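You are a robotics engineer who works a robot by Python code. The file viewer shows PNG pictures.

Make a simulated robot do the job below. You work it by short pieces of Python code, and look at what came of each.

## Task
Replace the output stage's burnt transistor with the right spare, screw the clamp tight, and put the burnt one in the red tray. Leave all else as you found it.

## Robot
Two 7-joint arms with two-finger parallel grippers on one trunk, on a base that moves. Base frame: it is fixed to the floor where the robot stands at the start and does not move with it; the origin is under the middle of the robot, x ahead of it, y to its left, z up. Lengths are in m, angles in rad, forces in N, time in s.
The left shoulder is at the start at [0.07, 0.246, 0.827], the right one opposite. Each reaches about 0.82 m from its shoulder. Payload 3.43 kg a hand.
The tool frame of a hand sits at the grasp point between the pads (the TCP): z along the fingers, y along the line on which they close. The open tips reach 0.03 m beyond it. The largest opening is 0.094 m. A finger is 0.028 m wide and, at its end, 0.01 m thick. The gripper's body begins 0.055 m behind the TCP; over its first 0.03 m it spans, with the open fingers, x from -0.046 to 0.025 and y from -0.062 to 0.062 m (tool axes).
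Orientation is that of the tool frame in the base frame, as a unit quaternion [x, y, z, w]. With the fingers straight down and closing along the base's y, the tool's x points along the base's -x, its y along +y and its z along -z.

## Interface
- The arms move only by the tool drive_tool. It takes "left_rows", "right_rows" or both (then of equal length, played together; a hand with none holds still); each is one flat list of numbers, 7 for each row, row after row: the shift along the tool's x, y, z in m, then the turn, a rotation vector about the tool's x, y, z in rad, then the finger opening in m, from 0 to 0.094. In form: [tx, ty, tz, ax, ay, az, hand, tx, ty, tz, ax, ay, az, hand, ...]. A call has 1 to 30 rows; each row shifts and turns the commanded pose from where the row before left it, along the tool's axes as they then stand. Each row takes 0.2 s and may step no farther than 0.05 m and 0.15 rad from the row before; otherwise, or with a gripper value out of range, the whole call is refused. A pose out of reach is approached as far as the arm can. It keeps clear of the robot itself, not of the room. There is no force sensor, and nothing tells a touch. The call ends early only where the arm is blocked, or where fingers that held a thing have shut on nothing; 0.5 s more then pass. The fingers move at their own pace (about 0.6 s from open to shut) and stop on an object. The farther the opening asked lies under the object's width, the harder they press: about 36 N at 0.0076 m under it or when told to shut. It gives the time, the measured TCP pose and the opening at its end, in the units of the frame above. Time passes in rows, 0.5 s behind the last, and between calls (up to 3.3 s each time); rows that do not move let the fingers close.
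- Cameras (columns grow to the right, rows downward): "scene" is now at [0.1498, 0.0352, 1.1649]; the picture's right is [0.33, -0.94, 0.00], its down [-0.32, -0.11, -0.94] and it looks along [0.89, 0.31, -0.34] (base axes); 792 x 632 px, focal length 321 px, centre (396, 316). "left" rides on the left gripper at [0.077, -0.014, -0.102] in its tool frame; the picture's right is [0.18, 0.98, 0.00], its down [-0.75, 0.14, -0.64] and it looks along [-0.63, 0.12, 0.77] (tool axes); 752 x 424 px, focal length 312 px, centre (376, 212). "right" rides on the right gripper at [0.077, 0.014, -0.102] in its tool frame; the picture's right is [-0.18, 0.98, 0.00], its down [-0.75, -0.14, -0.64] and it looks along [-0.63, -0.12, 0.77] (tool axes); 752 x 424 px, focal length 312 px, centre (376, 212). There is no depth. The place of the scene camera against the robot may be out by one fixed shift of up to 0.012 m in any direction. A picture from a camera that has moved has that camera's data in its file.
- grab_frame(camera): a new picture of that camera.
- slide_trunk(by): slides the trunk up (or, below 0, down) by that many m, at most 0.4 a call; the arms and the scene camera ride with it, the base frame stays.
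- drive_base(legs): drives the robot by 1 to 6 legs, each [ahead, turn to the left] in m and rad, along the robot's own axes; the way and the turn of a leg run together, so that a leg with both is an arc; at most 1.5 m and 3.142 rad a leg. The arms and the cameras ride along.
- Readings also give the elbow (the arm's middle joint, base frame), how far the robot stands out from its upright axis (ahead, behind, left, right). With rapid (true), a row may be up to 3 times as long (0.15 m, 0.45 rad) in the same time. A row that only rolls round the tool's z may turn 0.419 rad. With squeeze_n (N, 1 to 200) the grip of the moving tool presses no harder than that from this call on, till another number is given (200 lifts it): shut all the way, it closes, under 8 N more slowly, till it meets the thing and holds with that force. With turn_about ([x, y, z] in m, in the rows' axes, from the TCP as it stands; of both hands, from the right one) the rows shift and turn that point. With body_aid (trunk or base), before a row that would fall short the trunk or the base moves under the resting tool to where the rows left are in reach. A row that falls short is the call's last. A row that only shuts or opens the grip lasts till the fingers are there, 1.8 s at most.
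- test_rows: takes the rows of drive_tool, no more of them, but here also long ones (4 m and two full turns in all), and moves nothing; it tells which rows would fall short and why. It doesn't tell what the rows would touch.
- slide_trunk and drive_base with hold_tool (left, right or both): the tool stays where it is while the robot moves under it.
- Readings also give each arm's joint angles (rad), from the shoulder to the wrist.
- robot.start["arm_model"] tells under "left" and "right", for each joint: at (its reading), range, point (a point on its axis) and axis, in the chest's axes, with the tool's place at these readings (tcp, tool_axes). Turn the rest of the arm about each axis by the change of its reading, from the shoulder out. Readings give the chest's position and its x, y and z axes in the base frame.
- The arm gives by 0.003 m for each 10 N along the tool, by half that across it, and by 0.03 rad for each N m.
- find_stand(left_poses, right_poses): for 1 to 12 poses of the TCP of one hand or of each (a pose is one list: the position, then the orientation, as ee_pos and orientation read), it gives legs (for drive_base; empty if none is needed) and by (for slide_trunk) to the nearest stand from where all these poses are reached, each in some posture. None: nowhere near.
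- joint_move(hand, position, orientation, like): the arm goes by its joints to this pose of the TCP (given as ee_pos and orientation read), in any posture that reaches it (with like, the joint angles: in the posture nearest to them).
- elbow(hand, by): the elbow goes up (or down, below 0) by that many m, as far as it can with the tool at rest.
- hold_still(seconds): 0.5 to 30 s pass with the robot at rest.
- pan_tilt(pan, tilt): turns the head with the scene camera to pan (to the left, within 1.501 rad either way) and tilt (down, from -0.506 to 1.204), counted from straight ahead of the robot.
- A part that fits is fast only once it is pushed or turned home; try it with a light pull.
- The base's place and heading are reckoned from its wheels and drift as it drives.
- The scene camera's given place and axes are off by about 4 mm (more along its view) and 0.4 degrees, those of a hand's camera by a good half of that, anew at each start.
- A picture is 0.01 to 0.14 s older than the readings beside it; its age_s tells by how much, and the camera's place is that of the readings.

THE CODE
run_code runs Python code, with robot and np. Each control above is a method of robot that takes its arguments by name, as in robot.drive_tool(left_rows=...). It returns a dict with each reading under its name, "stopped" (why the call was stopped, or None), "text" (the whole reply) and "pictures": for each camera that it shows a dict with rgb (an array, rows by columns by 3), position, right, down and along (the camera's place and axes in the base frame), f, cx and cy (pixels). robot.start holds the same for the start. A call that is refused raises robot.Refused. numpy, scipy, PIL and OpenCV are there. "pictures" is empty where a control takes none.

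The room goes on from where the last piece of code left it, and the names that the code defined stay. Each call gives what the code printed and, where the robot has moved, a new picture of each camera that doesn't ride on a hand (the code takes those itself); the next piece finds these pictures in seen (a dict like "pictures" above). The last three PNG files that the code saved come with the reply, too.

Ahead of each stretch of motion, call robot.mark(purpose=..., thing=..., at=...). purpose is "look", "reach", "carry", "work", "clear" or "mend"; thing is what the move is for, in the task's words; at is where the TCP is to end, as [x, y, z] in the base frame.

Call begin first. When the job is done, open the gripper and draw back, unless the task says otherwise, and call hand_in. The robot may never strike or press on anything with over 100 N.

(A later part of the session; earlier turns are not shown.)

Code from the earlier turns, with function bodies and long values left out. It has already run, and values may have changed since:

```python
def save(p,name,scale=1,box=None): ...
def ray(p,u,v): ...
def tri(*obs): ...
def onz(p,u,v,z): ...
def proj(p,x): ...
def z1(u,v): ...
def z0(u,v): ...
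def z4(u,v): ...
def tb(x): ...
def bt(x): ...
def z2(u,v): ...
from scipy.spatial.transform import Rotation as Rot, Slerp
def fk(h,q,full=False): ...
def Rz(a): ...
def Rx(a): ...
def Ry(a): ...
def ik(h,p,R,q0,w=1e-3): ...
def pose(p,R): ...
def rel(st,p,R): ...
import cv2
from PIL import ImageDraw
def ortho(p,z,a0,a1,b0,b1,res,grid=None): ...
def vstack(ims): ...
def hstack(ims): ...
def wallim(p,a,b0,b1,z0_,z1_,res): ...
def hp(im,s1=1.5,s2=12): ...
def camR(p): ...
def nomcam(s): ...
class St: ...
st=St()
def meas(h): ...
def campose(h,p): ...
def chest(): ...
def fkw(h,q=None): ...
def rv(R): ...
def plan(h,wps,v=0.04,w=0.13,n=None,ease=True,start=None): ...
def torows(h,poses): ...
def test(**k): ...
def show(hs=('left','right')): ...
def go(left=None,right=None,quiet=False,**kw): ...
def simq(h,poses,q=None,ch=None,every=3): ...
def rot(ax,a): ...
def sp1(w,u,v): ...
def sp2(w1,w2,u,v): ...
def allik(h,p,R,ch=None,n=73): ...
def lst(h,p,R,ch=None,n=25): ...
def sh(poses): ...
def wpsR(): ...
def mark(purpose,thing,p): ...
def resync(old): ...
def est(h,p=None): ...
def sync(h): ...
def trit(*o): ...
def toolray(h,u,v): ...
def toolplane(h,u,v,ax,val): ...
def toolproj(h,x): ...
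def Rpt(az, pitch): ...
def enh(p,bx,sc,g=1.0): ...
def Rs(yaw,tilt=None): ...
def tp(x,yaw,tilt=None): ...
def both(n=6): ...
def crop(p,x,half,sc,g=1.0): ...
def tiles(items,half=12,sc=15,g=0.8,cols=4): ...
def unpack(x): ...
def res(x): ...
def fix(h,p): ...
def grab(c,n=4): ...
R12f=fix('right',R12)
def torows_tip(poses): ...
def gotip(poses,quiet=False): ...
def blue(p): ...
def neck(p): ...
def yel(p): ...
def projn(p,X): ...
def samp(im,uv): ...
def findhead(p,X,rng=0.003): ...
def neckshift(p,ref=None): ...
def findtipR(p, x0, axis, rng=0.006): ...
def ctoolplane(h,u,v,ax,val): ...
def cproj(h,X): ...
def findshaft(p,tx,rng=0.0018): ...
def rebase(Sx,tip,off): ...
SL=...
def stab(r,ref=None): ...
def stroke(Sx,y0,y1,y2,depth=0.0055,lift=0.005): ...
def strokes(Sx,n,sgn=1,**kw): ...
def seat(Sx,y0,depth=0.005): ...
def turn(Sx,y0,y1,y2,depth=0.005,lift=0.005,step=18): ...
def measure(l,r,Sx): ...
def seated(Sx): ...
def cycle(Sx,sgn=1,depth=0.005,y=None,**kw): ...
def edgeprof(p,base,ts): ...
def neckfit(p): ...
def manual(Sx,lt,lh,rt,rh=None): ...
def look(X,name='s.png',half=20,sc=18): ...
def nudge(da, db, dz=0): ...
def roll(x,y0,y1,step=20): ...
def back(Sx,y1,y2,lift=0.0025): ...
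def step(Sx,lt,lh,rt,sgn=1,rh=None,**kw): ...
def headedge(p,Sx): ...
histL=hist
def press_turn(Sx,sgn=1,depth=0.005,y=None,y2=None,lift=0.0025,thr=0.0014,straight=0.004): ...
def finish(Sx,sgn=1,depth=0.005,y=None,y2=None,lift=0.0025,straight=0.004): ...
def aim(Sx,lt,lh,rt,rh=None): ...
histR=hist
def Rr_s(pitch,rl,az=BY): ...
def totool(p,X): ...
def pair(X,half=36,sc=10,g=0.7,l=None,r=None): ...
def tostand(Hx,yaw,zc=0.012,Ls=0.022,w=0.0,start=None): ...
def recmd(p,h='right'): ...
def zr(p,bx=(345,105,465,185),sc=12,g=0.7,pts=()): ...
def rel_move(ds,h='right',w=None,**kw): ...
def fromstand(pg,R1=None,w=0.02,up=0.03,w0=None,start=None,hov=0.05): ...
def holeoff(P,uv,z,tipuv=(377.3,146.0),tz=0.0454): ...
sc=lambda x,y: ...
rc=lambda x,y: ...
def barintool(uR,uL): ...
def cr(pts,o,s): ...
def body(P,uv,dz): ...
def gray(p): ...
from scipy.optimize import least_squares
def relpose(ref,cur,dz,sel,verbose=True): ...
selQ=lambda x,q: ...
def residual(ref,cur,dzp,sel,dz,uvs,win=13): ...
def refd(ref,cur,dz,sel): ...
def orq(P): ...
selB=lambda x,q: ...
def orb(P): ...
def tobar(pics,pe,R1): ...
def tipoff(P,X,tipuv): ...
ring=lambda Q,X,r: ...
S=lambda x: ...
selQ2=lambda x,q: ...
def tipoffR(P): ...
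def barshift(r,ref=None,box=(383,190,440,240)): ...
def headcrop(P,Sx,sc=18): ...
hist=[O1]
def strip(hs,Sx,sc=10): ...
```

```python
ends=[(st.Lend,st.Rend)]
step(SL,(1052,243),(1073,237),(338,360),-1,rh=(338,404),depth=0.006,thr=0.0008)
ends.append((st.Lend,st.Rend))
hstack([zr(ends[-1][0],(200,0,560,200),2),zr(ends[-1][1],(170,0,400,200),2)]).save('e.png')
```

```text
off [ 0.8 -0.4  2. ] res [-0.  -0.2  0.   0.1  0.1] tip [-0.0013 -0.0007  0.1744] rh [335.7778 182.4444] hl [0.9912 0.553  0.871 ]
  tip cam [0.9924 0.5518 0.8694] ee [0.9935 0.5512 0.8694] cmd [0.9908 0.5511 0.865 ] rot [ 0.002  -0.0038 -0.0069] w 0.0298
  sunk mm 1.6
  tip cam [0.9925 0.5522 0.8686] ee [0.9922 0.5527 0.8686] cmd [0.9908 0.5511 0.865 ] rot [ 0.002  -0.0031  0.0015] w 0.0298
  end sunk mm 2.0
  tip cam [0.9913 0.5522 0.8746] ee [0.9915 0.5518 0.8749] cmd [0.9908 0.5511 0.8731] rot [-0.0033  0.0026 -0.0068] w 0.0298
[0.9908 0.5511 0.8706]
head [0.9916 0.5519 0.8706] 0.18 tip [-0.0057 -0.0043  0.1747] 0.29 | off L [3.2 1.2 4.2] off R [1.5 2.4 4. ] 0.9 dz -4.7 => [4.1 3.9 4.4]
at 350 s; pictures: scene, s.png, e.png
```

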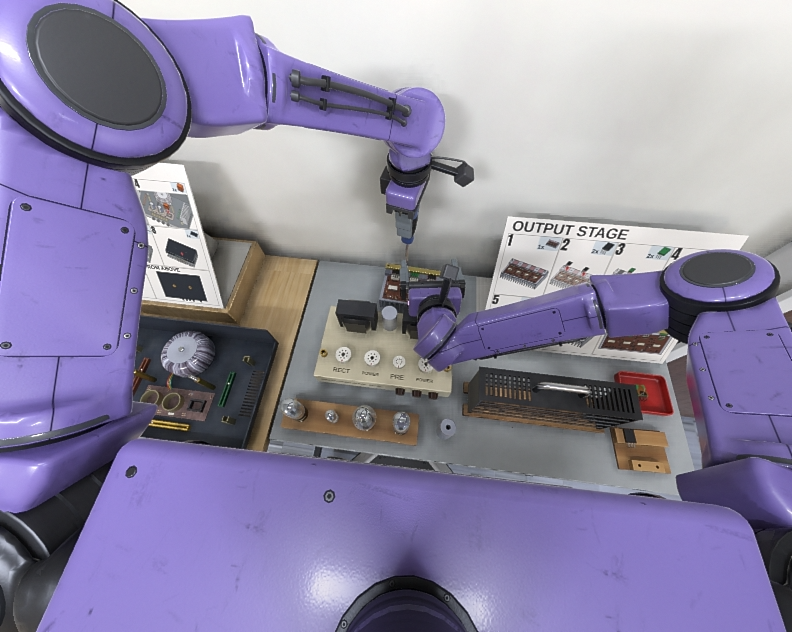

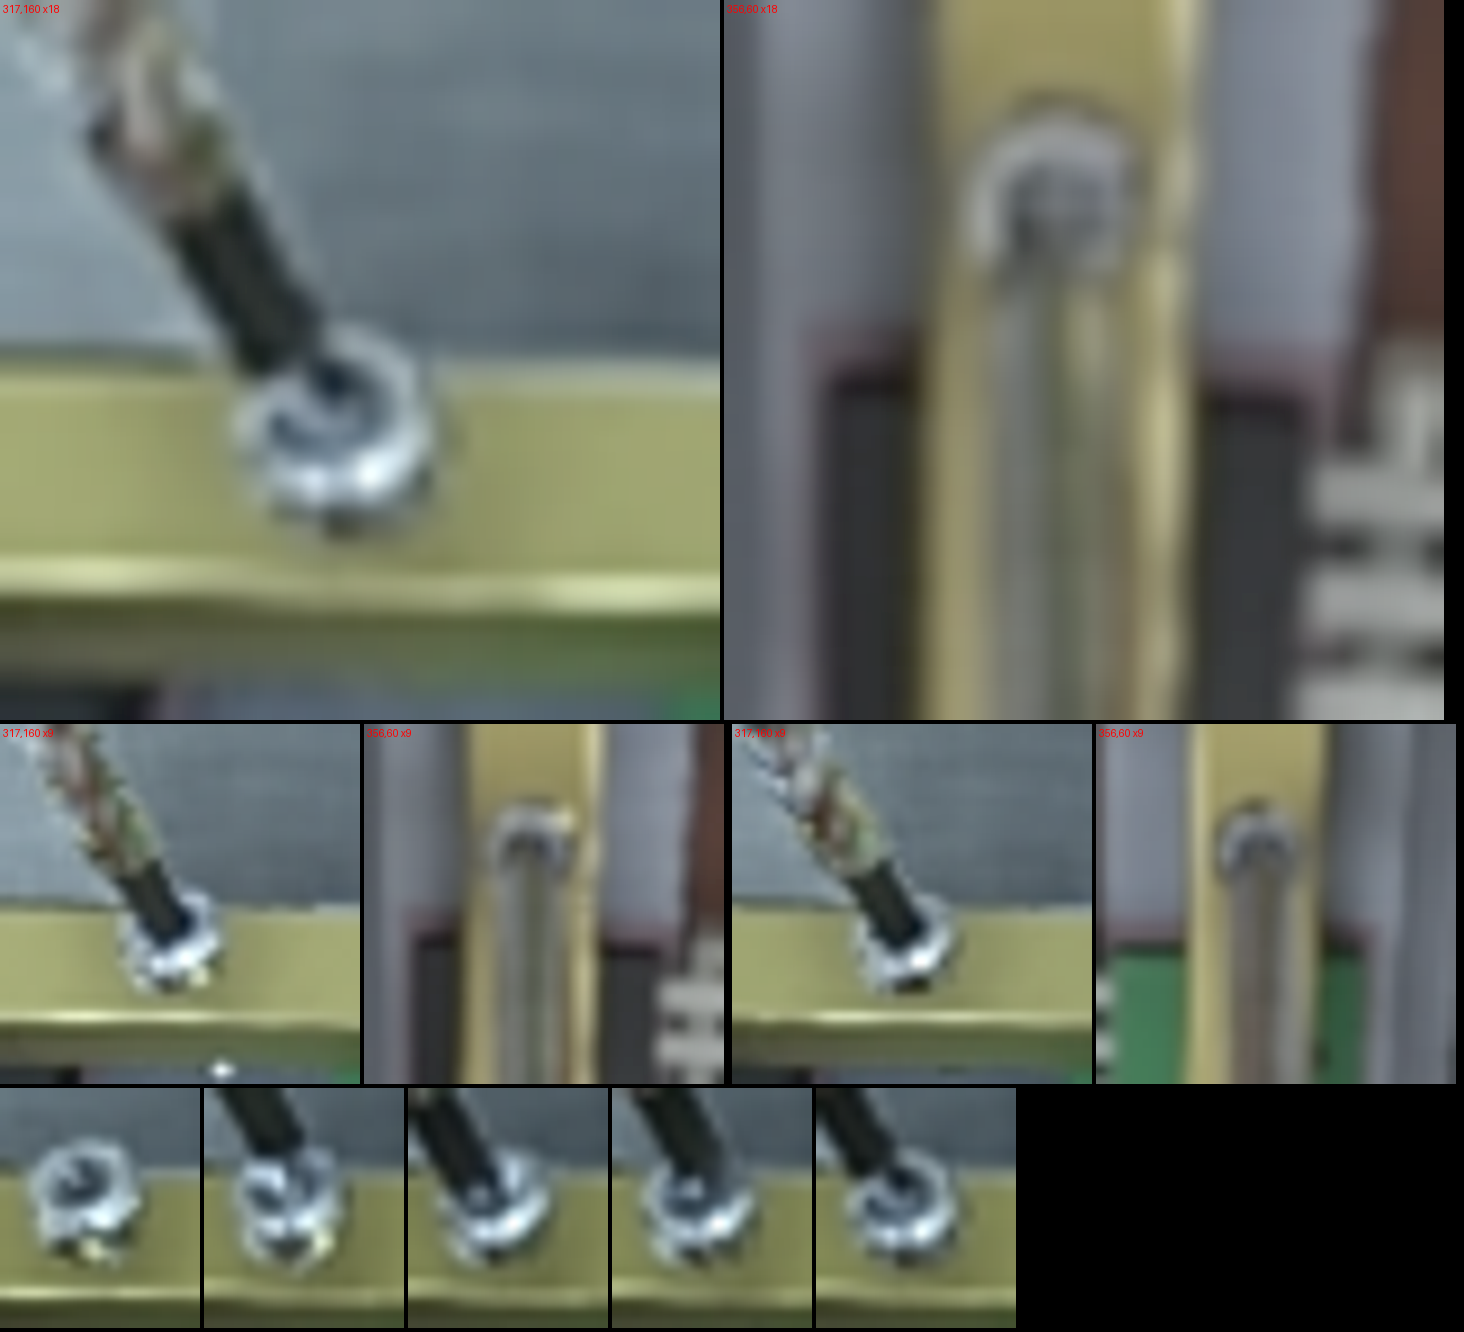

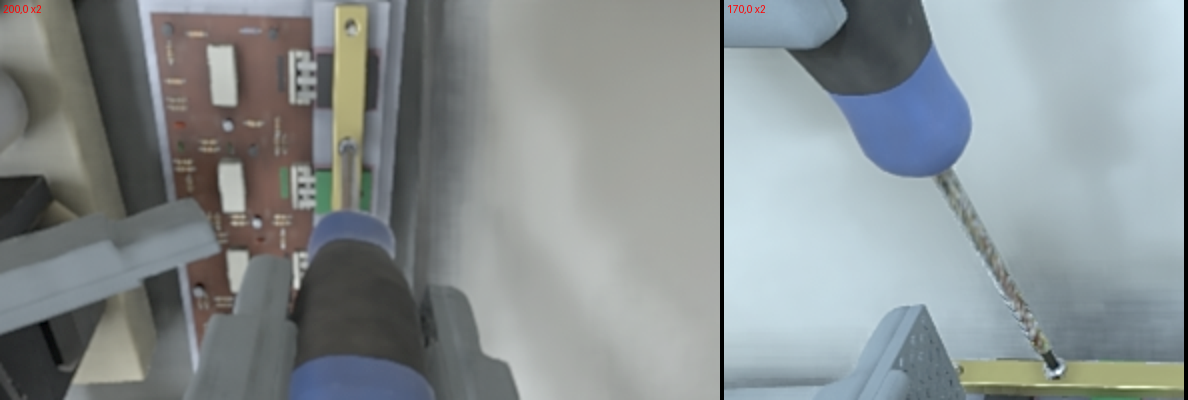

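```python
def bluez(r,Sx):
    q=stab(r);c=proj(R12f,bt([Sx[0]-0.008,Sx[1],0.985]));im=q['rgb'].astype('f4')
    m=(im[...,2]-im[...,1])/(im[...,2]+im[...,1]+20);m=cv2.resize(m[:140],None,fx=4,fy=4,interpolation=cv2.INTER_LINEAR)>0.075
    n,lab,stt,cen=cv2.connectedComponentsWithStats(m.astype('u1'));i=1+np.argmax(stt[1:,4]);u,v=(cen[i]+0.5)/4;A=stt[i,4]/16
    o,d=ray(R12f,u,v);cs=d@R12f['along'];dist=np.sqrt(6.0e-4/(A/312.2**2*cs**3));return np.round(tb(o+d*dist)*1000,2),round(A,1)
def S_(Sx,*a,**k):
    k.setdefault('depth',0.006);k.setdefault('thr',0.0008)
    if step(Sx,a[0],a[1],a[2],-1,rh=a[3],**k):
        ends.append((st.Lend,st.Rend))
        for e in ends: print(bluez(e[1],Sx))
S_(SL,(1052,247),(1050,205),(285,342),(333,410))
```

```text
off [-0.3  0.5  4.7] res [-0.3 -0.1  0.8  0.2  0.7] tip [-0.0014 -0.0007  0.1739] rh [335.5    182.7778] hl [0.9916 0.5518 0.8706]
  tip cam [0.9915 0.5511 0.868 ] ee [0.9933 0.5512 0.868 ] cmd [0.9908 0.5511 0.8646] rot [-0.0064 -0.0014 -0.0085] w 0.0298
  sunk mm 2.6
  tip cam [0.9916 0.5521 0.8681] ee [0.9917 0.552  0.8681] cmd [0.9908 0.5511 0.8646] rot [ 0.008  -0.0037  0.0036] w 0.0298
  end sunk mm 2.1
  tip cam [0.9921 0.553  0.8706] ee [0.9922 0.5508 0.8723] cmd [0.9908 0.5511 0.8727] rot [ 0.0007  0.0015 -0.0061] w 0.0298
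[0.9908 0.5511 0.8702]
head [0.9916 0.5538 0.8702] 0.14 tip [-0.0052 -0.0037  0.1747] 0.3 | off L [ 3.3 -0.2  0.6] off R [1.7 0.9 0.4] 0.78 dz -4.6 => [4.1 2.3 1.4]
(array([994.61, 558.56, 972.83]), np.float64(2760.0))
(array([994.1 , 559.15, 972.2 ]), np.float64(2742.1))
(array([994.1 , 558.88, 971.41]), np.float64(2714.2))
at 357 s; pictures: scene, s.png
```

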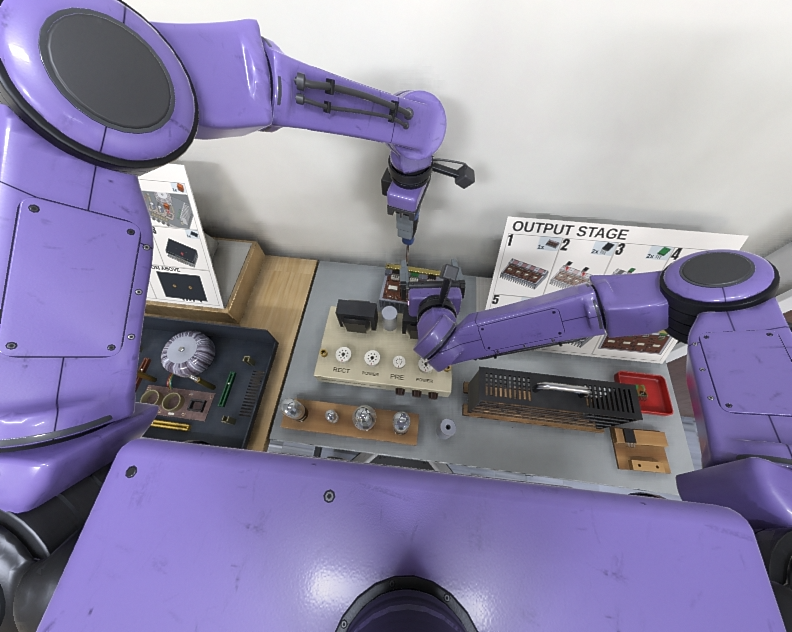

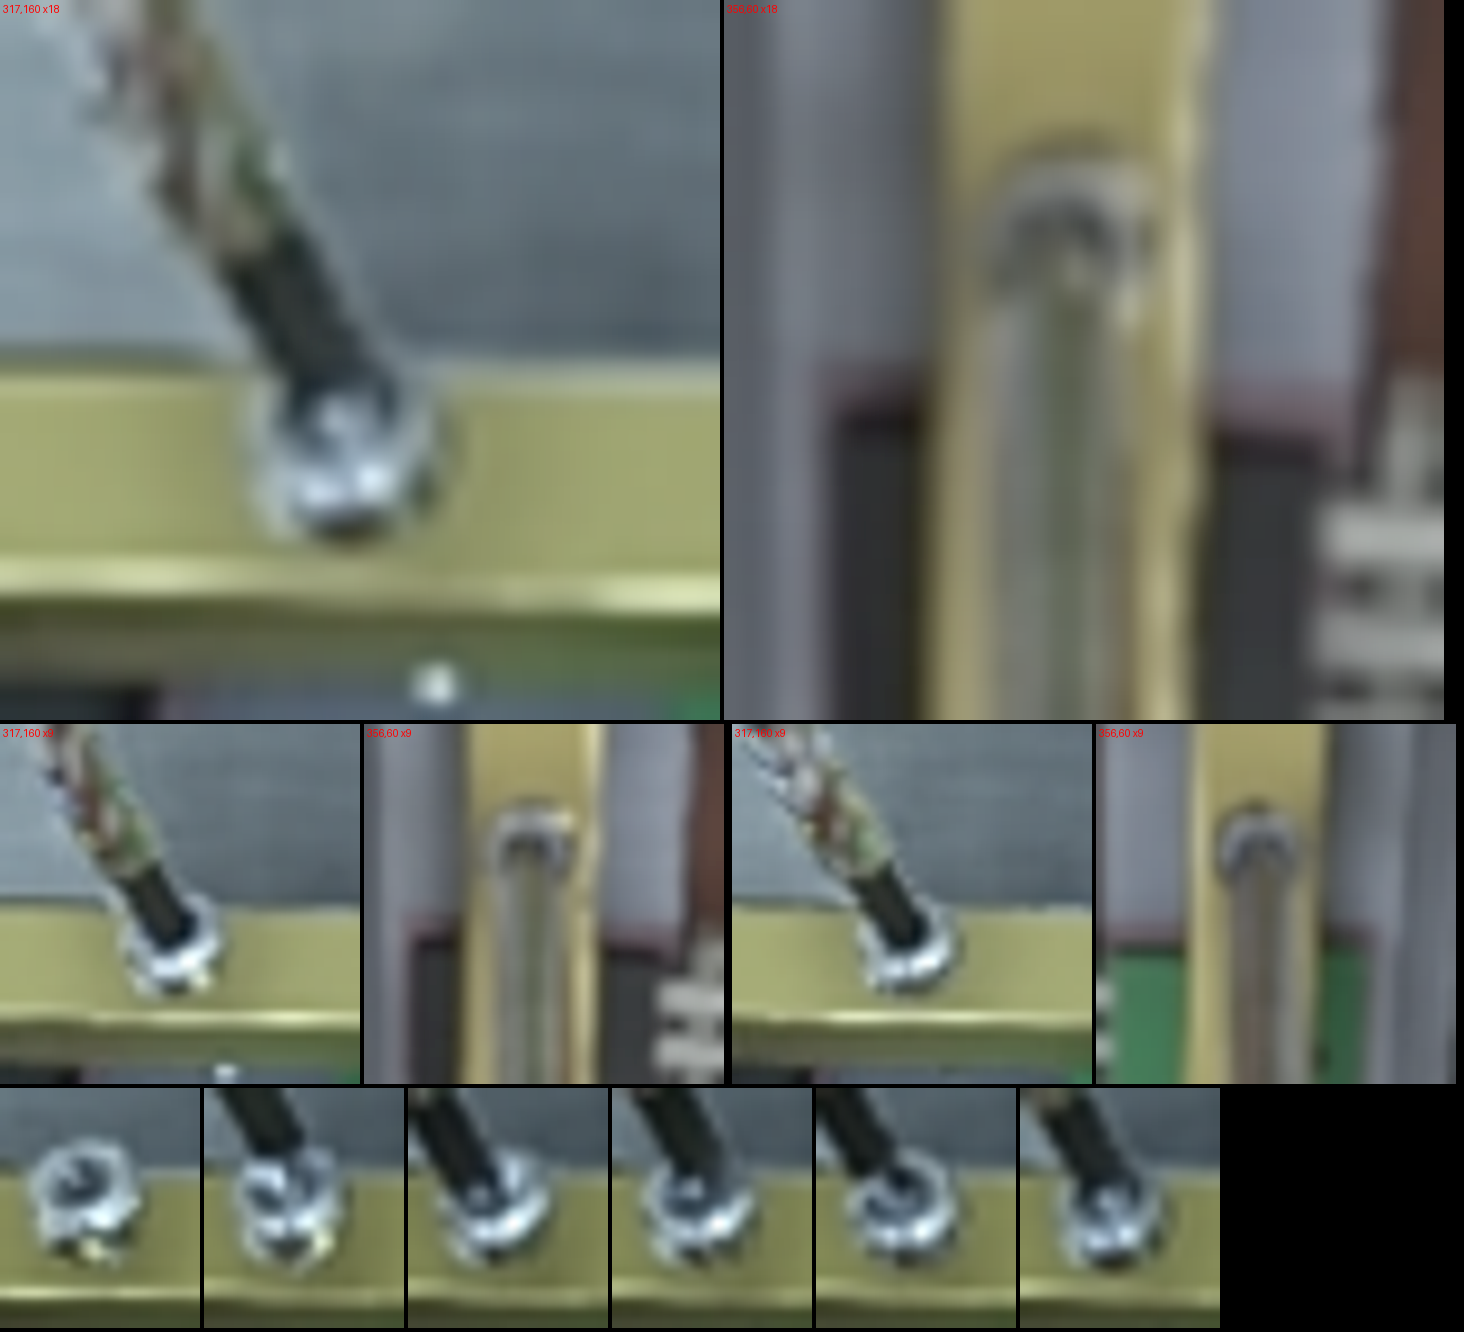

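```python
S_(SL,(1056,252),(1068,243),(330,392),(340,415))
```

```text
off [0.5 0.2 1.1] res [ 0.1  0.2 -0.1 -0.1 -0.1] tip [-0.0018 -0.0004  0.174 ] rh [335.8889 183.0556] hl [0.9913 0.5533 0.8702]
  tip cam [0.9906 0.551  0.8675] ee [0.9912 0.5522 0.8674] cmd [0.9908 0.5511 0.8642] rot [-0.0016 -0.0041 -0.0068] w 0.0298
  sunk mm 2.7
  tip cam [0.9921 0.5516 0.8677] ee [0.9932 0.5516 0.8666] cmd [0.9908 0.5511 0.8642] rot [0.0048 0.0004 0.0032] w 0.0298
  end sunk mm 2.7
  tip cam [0.9918 0.55   0.8721] ee [0.993  0.5516 0.8719] cmd [0.9908 0.5511 0.8723] rot [-0.0018  0.0026 -0.0054] w 0.0298
[0.9908 0.5511 0.8698]
head [0.9923 0.5509 0.8698] 0.15 tip [-0.0052 -0.004   0.1747] 0.29 | off L [ 2.9 -0.6  2.5] off R [1.1 0.5 2.3] 0.81 dz -4.7 => [3.7 2.  2.4]
(array([994.61, 558.56, 972.83]), np.float64(2760.0))
(array([994.1 , 559.15, 972.2 ]), np.float64(2742.1))
(array([994.1 , 558.88, 971.41]), np.float64(2714.2))
(array([994.35, 559.  , 971.32]), np.float64(2706.7))
at 363 s; pictures: scene, s.png
```

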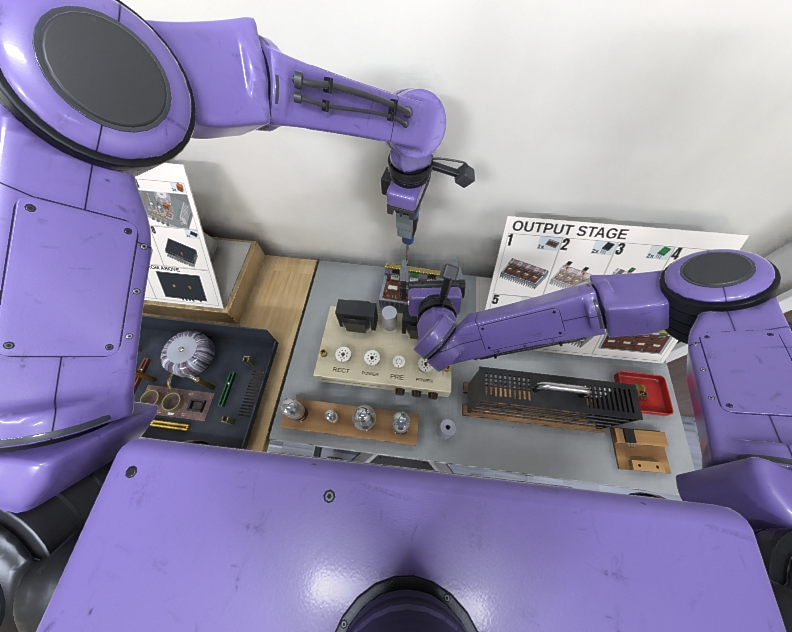

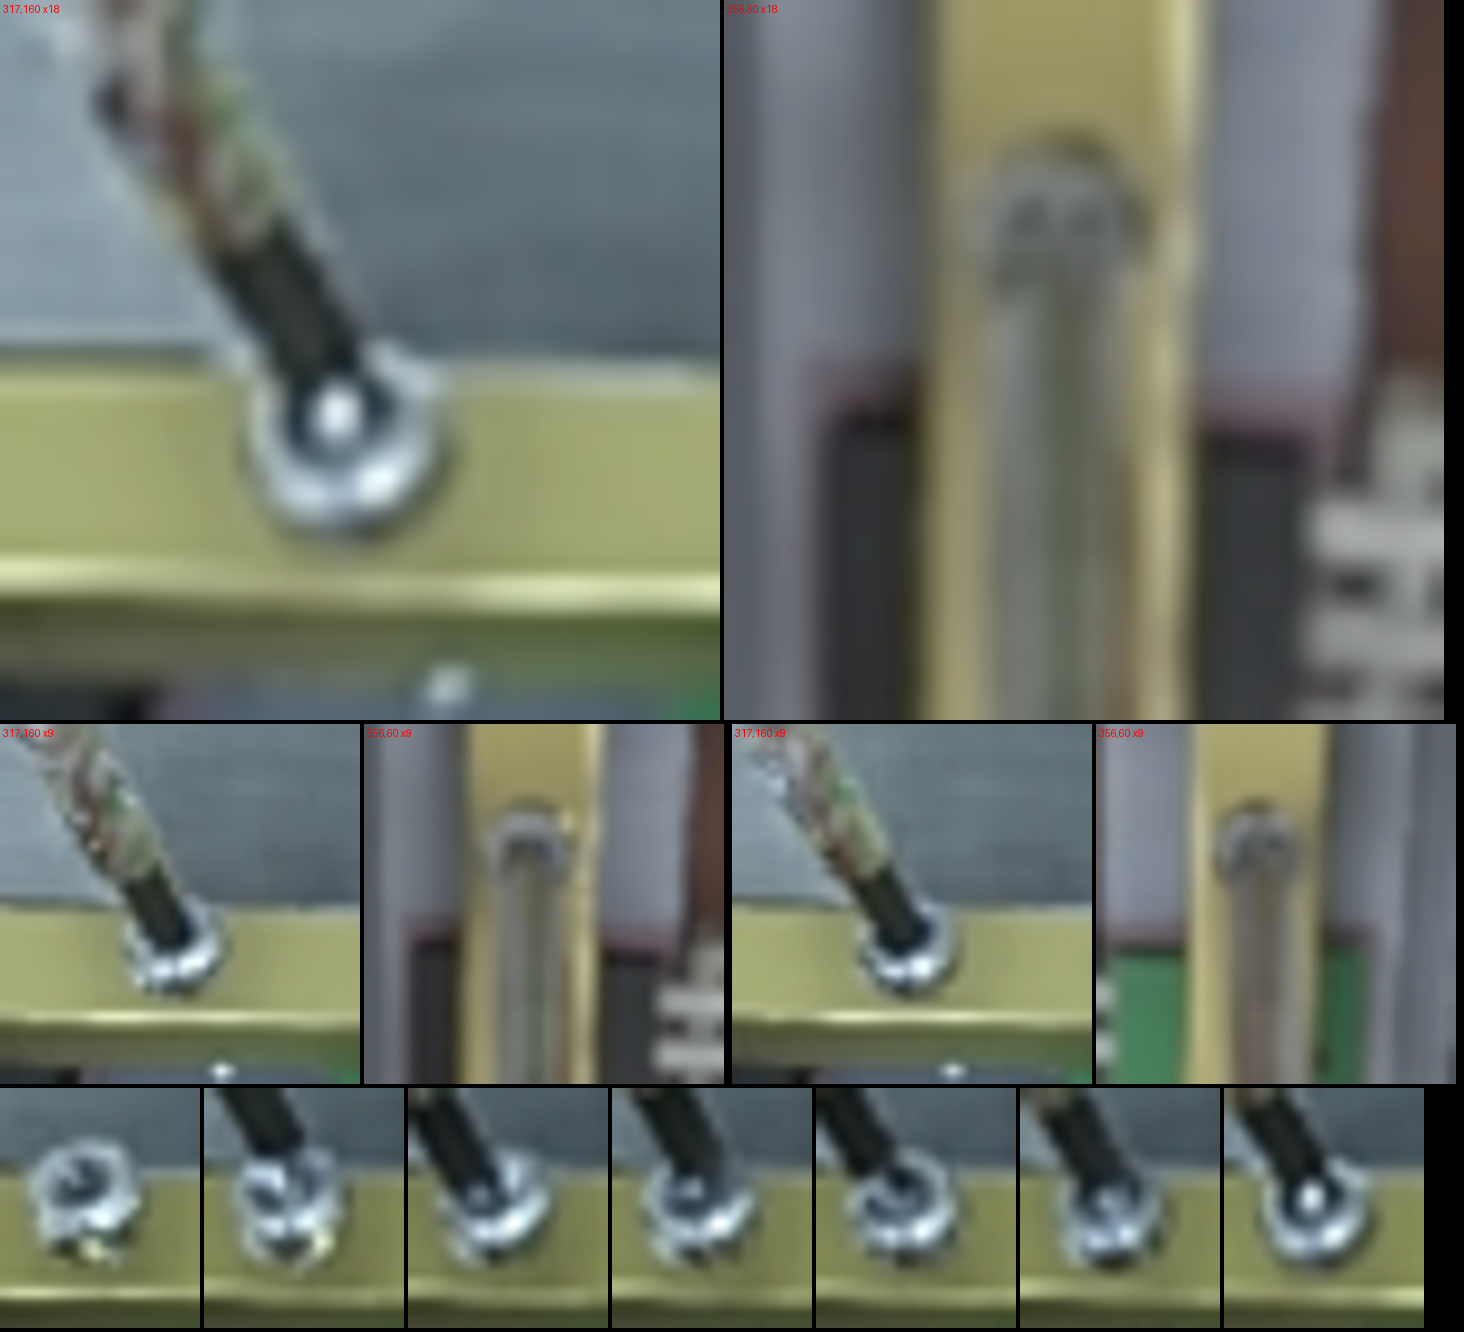

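```python
def windup():
    Rs_=[meas('left')[1],st.L['tool'][1]];return float(np.mean([rv(R@st.cmd['left'][1].T)[2] for R in Rs_]))
def tight(Sx,a,ys=(78,18,-42,-102),depth=0.007,lim=0.011):
    if a: 
        aim(Sx,*a);y0=ys[0]
        gotip([tp(Sx+[0,0,0.001],y0),tp(Sx+[0,0,-0.002],y0),tp(Sx+[0,0,-depth],y0)],quiet=True)
    ims=[look(Sx,None,sc=9)];w0=windup();b0=barshift(st.R);print('sunk',round((Sx[2]-st.zt)*1000,1),'wind',round(w0,4),b0)
    if Sx[2]-st.zt<0.0008: print('NOT SEATED');look(Sx);return None
    X=Sx+[0,0,-depth];st.seq=[(st.L,st.R)]
    for y0,y1 in zip(ys[:-1],ys[1:]):
        gotip(roll(X,y0,y1,16),quiet=True);ims.append(look(Sx,None,sc=9));w=windup();b=barshift(st.R);st.seq.append((st.L,st.R))
        ex=w-(-0.007+0.01*(78-y1)/180)
        print('yaw',y1,'sunk',round((Sx[2]-st.zt)*1000,1),'wind',round(w,4),'excess',round(ex,4),'stage px',(b-b0).round(2),'q7',st.r['left_joint angles'][6]);st.yaw=y1
        if ex>lim or np.abs(b-b0).max()>0.8: print('TIGHT?');break
    if len(ims)%2: ims.append(ims[-1])
    vstack([hstack(ims[i:i+2]) for i in range(0,len(ims),2)]).save('t.png');return y1
def rewind(Sx,y1,y2=78,drop=0.0004):
    Sx[2]-=drop;U=Sx+[0,0,0.004]
    gotip([tp(Sx,y1),tp(U,y1)]+roll(U,y1,y2,23)+[tp(Sx+[0,0,0.0025],y2)],quiet=True)
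    im=look(Sx,None);hist.append(st.R);vstack([im,strip(hist[-6:]+[R12f],Sx,12)]).save('s.png')
y=tight(SL,((1056,252),(1058,230),(322,388),(343,422)))
```

```text
off [-0.   0.2  2.4] res [-0.1 -0.2  0.2  0.1  0.2] tip [-0.0017 -0.0004  0.1746] rh [336.0556 183.4444] hl [0.9918 0.55   0.8698]
  tip cam [0.9909 0.5513 0.8675] ee [0.9911 0.5511 0.8681] cmd [0.9908 0.5511 0.8628] rot [ 0.0003 -0.0051 -0.009 ] w 0.0298
sunk 2.0 wind -0.0088 [-1.1463 -0.4111]
  tip cam [0.9915 0.5521 0.8676] ee [0.9913 0.5517 0.8678] cmd [0.9908 0.5511 0.8628] rot [ 0.0036 -0.0027  0.0004] w 0.0298
yaw 18 sunk 2.1 wind 0.0006 excess 0.0043 stage px [0.35 0.3 ] q7 1.56
  tip cam [0.9916 0.5524 0.8679] ee [0.992  0.5516 0.8672] cmd [0.9908 0.5511 0.8628] rot [-0.0009 -0.0059  0.0015] w 0.0298
yaw -42 sunk 2.2 wind 0.0021 excess 0.0025 stage px [0.58 0.23] q7 0.637
  tip cam [0.9911 0.5515 0.8667] ee [0.9919 0.5509 0.8676] cmd [0.9908 0.5511 0.8628] rot [-0.0014 -0.0009 -0.0027] w 0.0298
yaw -102 sunk 2.6 wind -0.0026 excess -0.0056 stage px [0.31 0.5 ] q7 -0.333
at 368 s; pictures: scene, t.png
```

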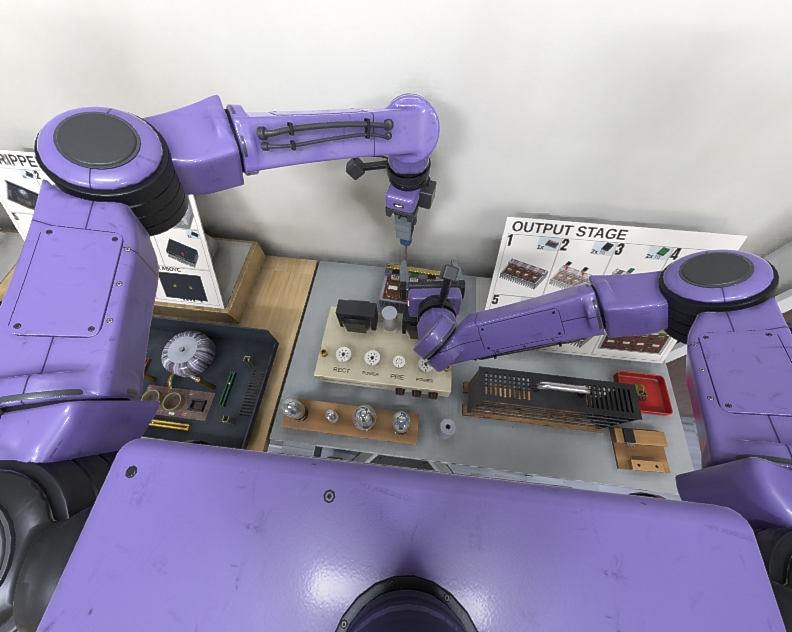

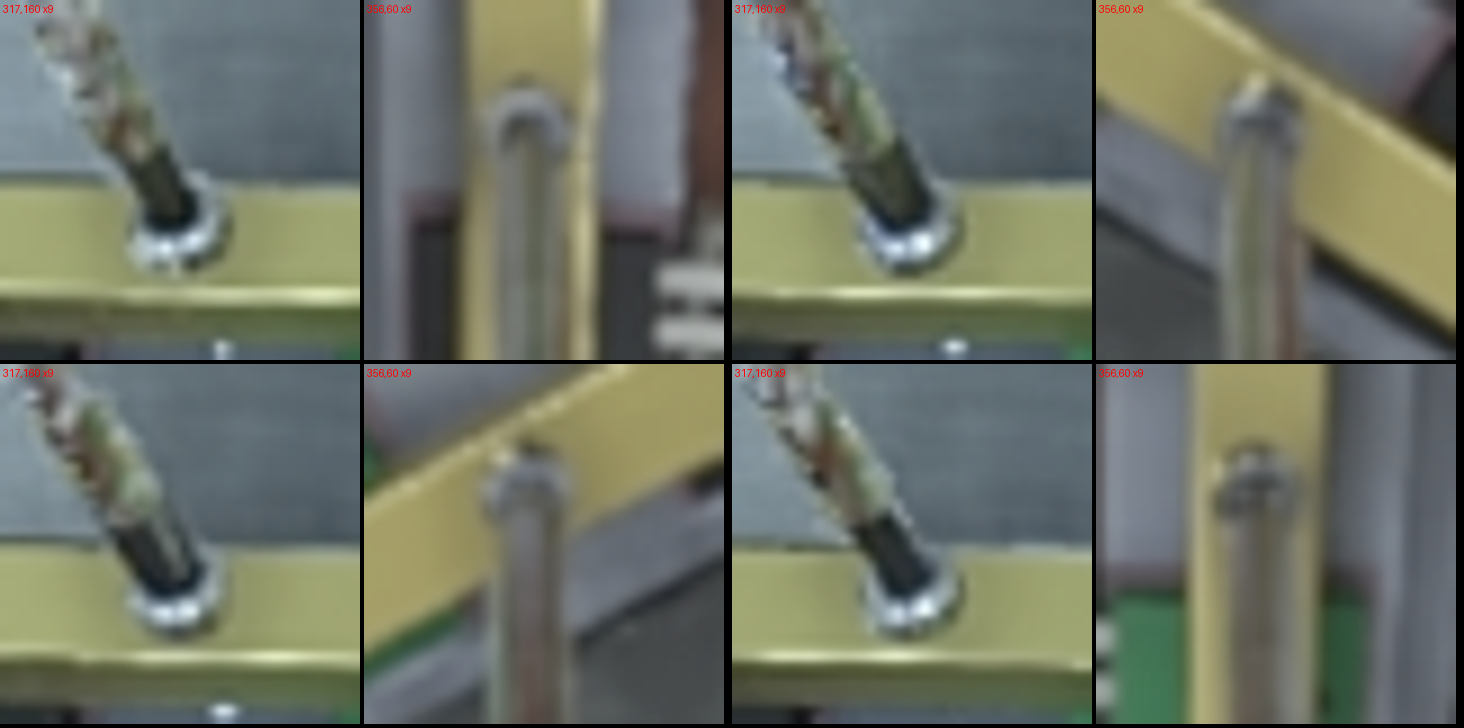

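```python
ends.append((st.L,st.R));print(bluez(st.R,SL))
rewind(SL,-102,drop=0.0003)
```

```text
(array([994.33, 559.72, 970.59]), np.float64(2678.1))
  tip cam [0.9921 0.5521 0.873 ] ee [0.9917 0.5518 0.8742] cmd [0.9908 0.5511 0.872 ] rot [-0.0026  0.0007 -0.0056] w 0.0298
at 370 s; pictures: scene, s.png
```

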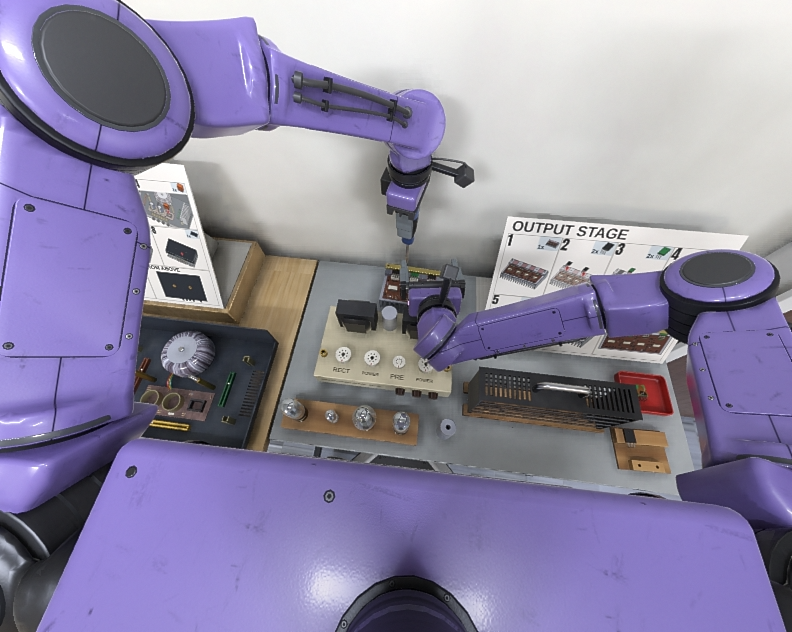

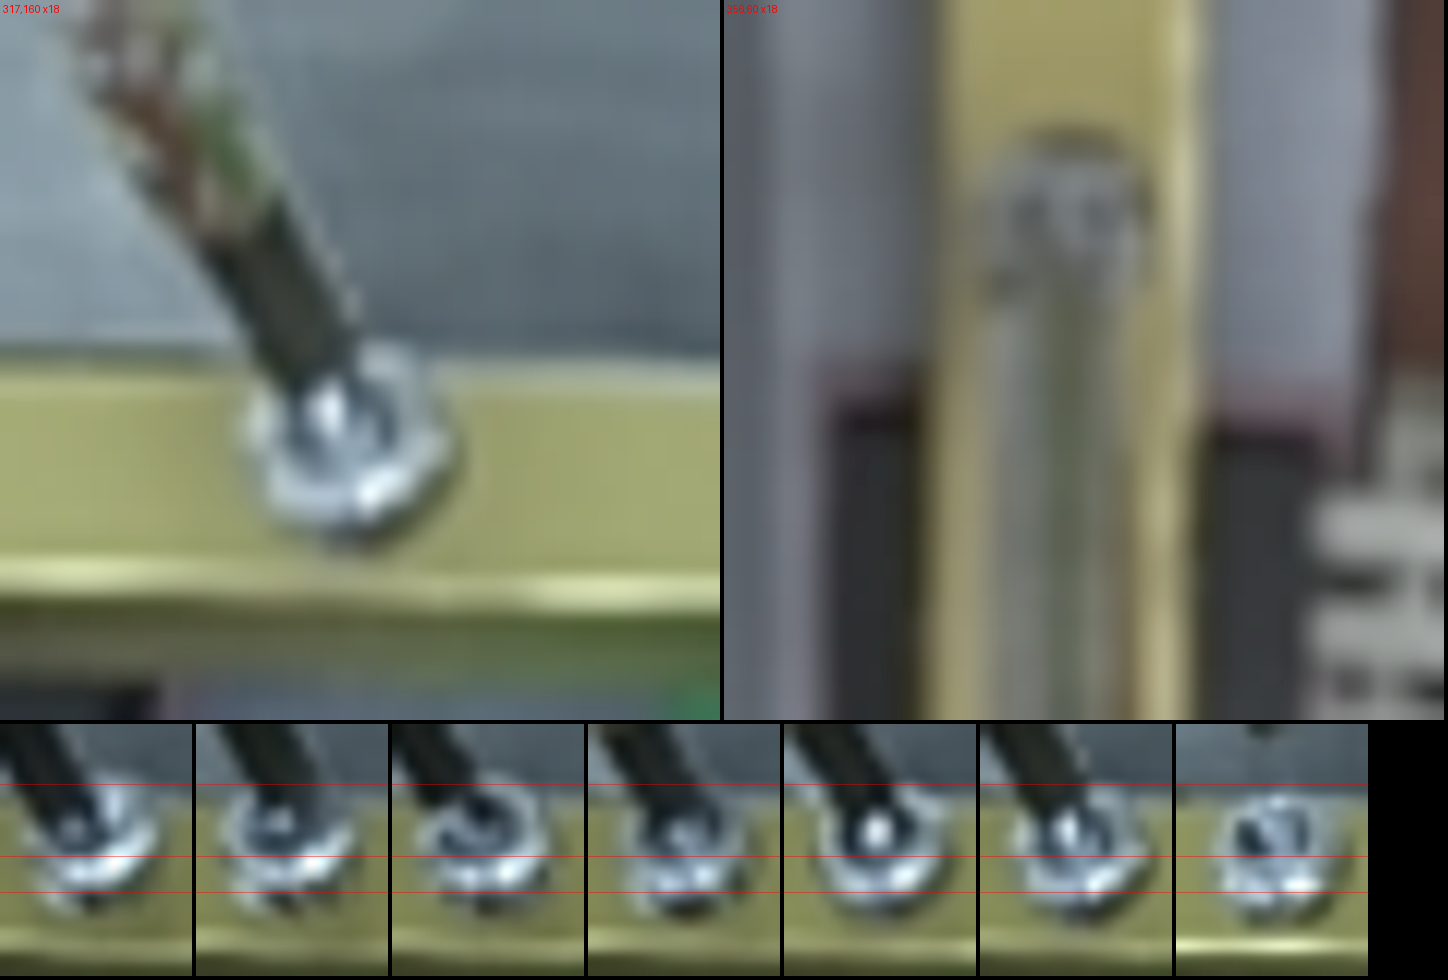

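```python
y=tight(SL,((1056,256),(1064,222),(317,368),(346,427)),depth=0.008)
print(bluez(st.R,SL))
hstack([zr(r,(170,0,400,200),1,1.0).resize((345,300)) for l,r in st.seq]).save('e.png')
```

```text
off [0.1 0.1 4.2] res [-0.  -0.3 -0.   0.1  0.1] tip [-0.0016 -0.0005  0.1741] rh [336.2222 183.7222] hl [0.9919 0.552  0.8695]
  tip cam [0.9906 0.55   0.8674] ee [0.9915 0.5503 0.8662] cmd [0.9908 0.5511 0.8615] rot [-0.003  -0.0083 -0.0092] w 0.0298
sunk 2.7 wind -0.009 [-1.163 -0.748]
  tip cam [0.9896 0.5513 0.8668] ee [0.9907 0.5517 0.8669] cmd [0.9908 0.5511 0.8615] rot [ 0.0031  0.002  -0.001 ] w 0.0298
yaw 18 sunk 2.6 wind -0.0011 excess 0.0025 stage px [0.29 0.31] q7 1.557
  tip cam [0.9897 0.5543 0.8669] ee [0.9898 0.553  0.8661] cmd [0.9908 0.5511 0.8615] rot [ 0.0092  0.0015 -0.0022] w 0.0298
yaw -42 sunk 3.0 wind -0.0014 excess -0.001 stage px [0.41 0.26] q7 0.628
  tip cam [0.9914 0.5533 0.8676] ee [0.9913 0.5526 0.8679] cmd [0.9908 0.5511 0.8615] rot [ 0.0115 -0.0076  0.002 ] w 0.0298
yaw -102 sunk 1.8 wind 0.0027 excess -0.0003 stage px [0.44 0.34] q7 -0.325
(array([994.75, 559.39, 969.12]), np.float64(2621.6))
at 375 s; pictures: scene, t.png, e.png
```

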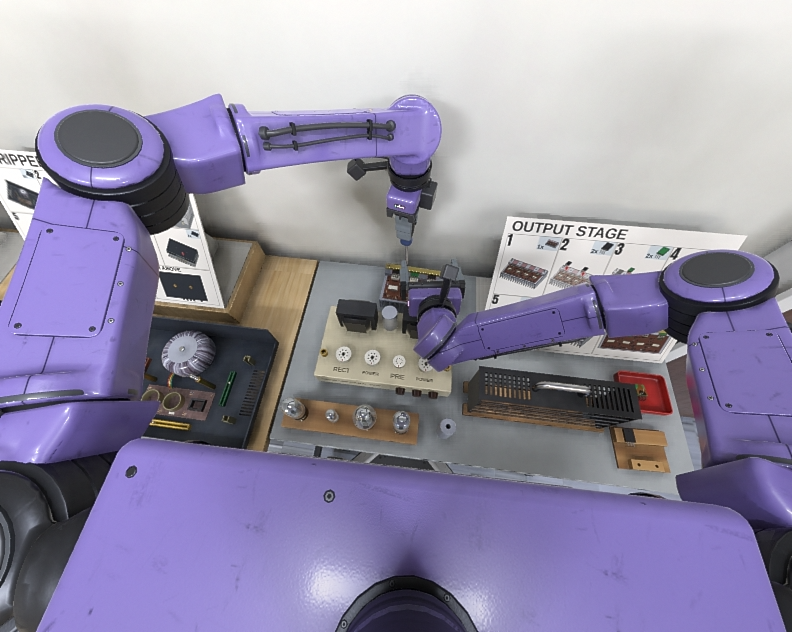

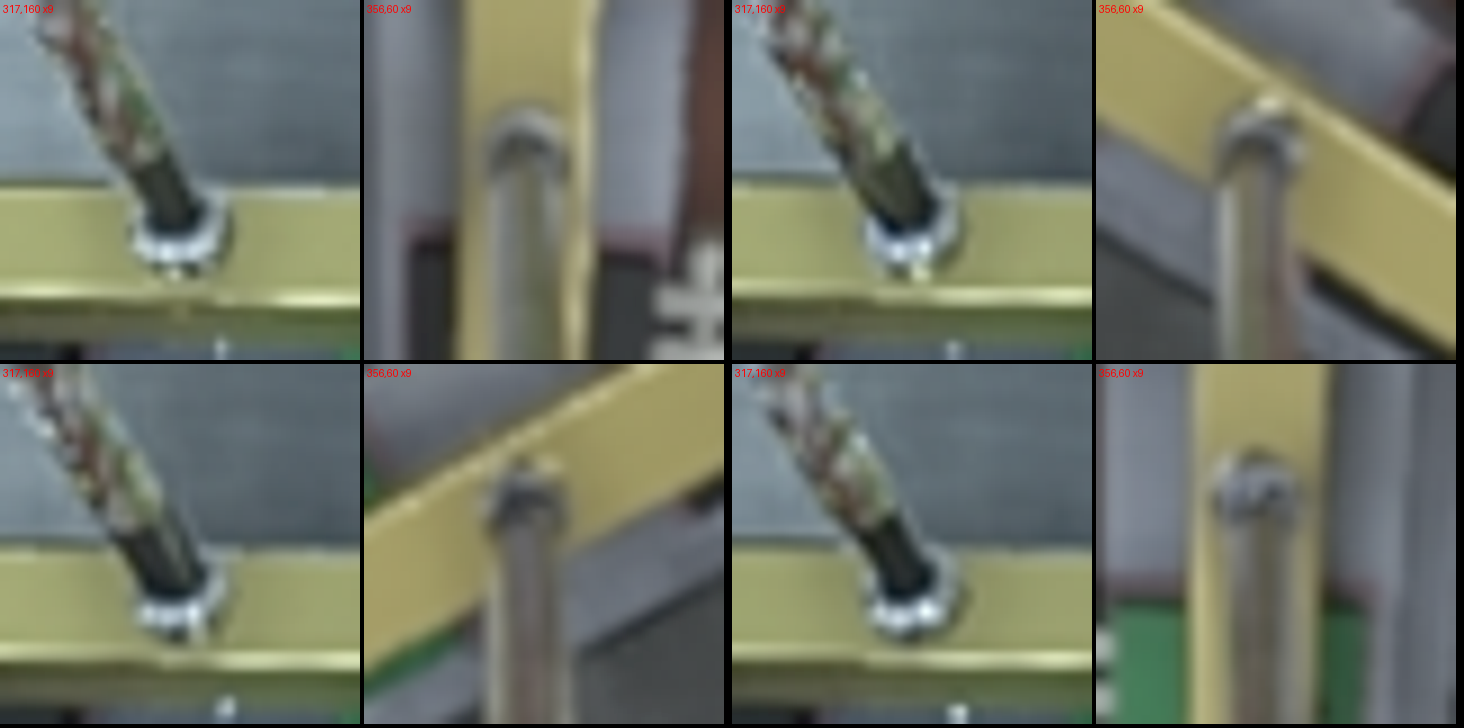

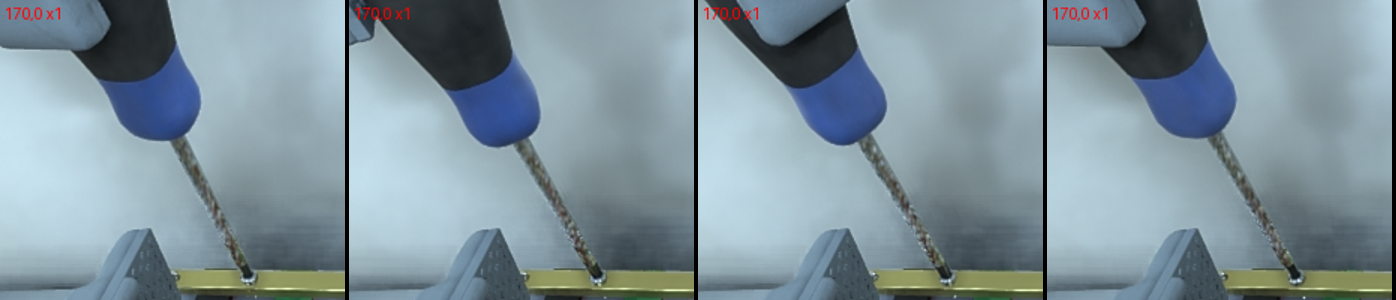

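```python
ends.append((st.L,st.R))
def relposeL(ref,cur,zp=0.8455,sel=None):
    t0,R0=ref['tool'];t1,R1=cur['tool'];g0,g1=gray(ref),gray(cur)
    f=cv2.goodFeaturesToTrack(g0,1500,0.01,3)[:,0]
    X=np.array([tb(onz(ref,u+.5,v+.5,zp)) for u,v in f]);m=np.array([sel(x,q) for x,q in zip(X,f)]);f,X=f[m],X[m]
    x=np.zeros(6);pr=lambda x:cproj('left',(X-t1-x[:3])@(Rot.from_rotvec(x[3:]).as_matrix()@R1))-0.5
    for it in range(3):
        Hh,_=cv2.findHomography(f,pr(x).astype('f4'));w=cv2.warpPerspective(g1,Hh,(752,424),flags=cv2.INTER_CUBIC|cv2.WARP_INVERSE_MAP)
        q,ok,_=cv2.calcOpticalFlowPyrLK(g0,w,f.astype('f4'),None,winSize=(11,11),maxLevel=1 if it==0 else 0)
        q=cv2.perspectiveTransform(q[None],Hh)[0];ok=ok[:,0]>0
        r=least_squares(lambda x:np.r_[(pr(x)-q)[ok].ravel(),np.repeat(x[3:]/0.002*0.15,5)],x,loss='cauchy',f_scale=0.15,x_scale=1e-3);x=r.x
    e=np.linalg.norm(pr(x)-q,axis=1);tipv=np.array([-0.0015,-0.0005,0.1745])
    return ((t1+x[:3]+Rot.from_rotvec(x[3:]).as_matrix()@R1@tipv)-(t0+R0@tipv))*1000,ok.sum(),np.median(e[ok]).round(2)
selL=lambda x,q:275<q[0]<355 and 6<q[1]<98
def hshift(ref,cur,box=(350,108,400,190)):
    f=lambda p:np.log(p['rgb'].astype('f4')[...,2]+15)[box[1]:box[3],box[0]:box[2]]
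    w=np.eye(2,3,dtype='f4');_,w=cv2.findTransformECC(f(ref),f(cur),w,cv2.MOTION_TRANSLATION,(3,50,1e-5),None,3);return w[:,2].round(2)
for l,r in ends: print(relposeL(ends[0][0],l,sel=selL),hshift(ends[0][0],l,(358,110,392,128)),hshift(ends[0][0],l,(355,168,405,195)))
```

```text
(array([0., 0., 0.]), np.int64(69), np.float64(0.0)) [ 0. -0.] [ 0. -0.]
(array([0.1196, 0.5795, 0.0223]), np.int64(69), np.float64(0.31)) [0.08 0.48] [ 0.18 -0.65]
(array([ 0.0969,  0.4238, -0.9656]), np.int64(69), np.float64(0.3)) [0.22 0.41] [ 1.32 -0.21]
(array([ 0.1125,  0.4574, -0.9357]), np.int64(69), np.float64(0.3)) [-0.43  0.84] [ 0.25 -0.43]
(array([ 0.0569,  0.6335, -1.6505]), np.int64(69), np.float64(0.33)) [-2.2   2.19] [ 0.92 -0.41]
(array([ 0.1478,  1.1803, -2.0894]), np.int64(69), np.float64(0.23)) [0.07 0.64] [ 1.26 -0.48]
at 375 s; pictures: none, as the robot has not moved
```

```python
rewind(SL,-102,drop=0.0001)
```

```text
tip cam [0.9911 0.5499 0.8703] ee [0.9927 0.5507 0.8711] cmd [0.9908 0.5511 0.8719] rot [-0.0002  0.0027 -0.0107] w 0.0298
at 378 s; pictures: scene, s.png
```

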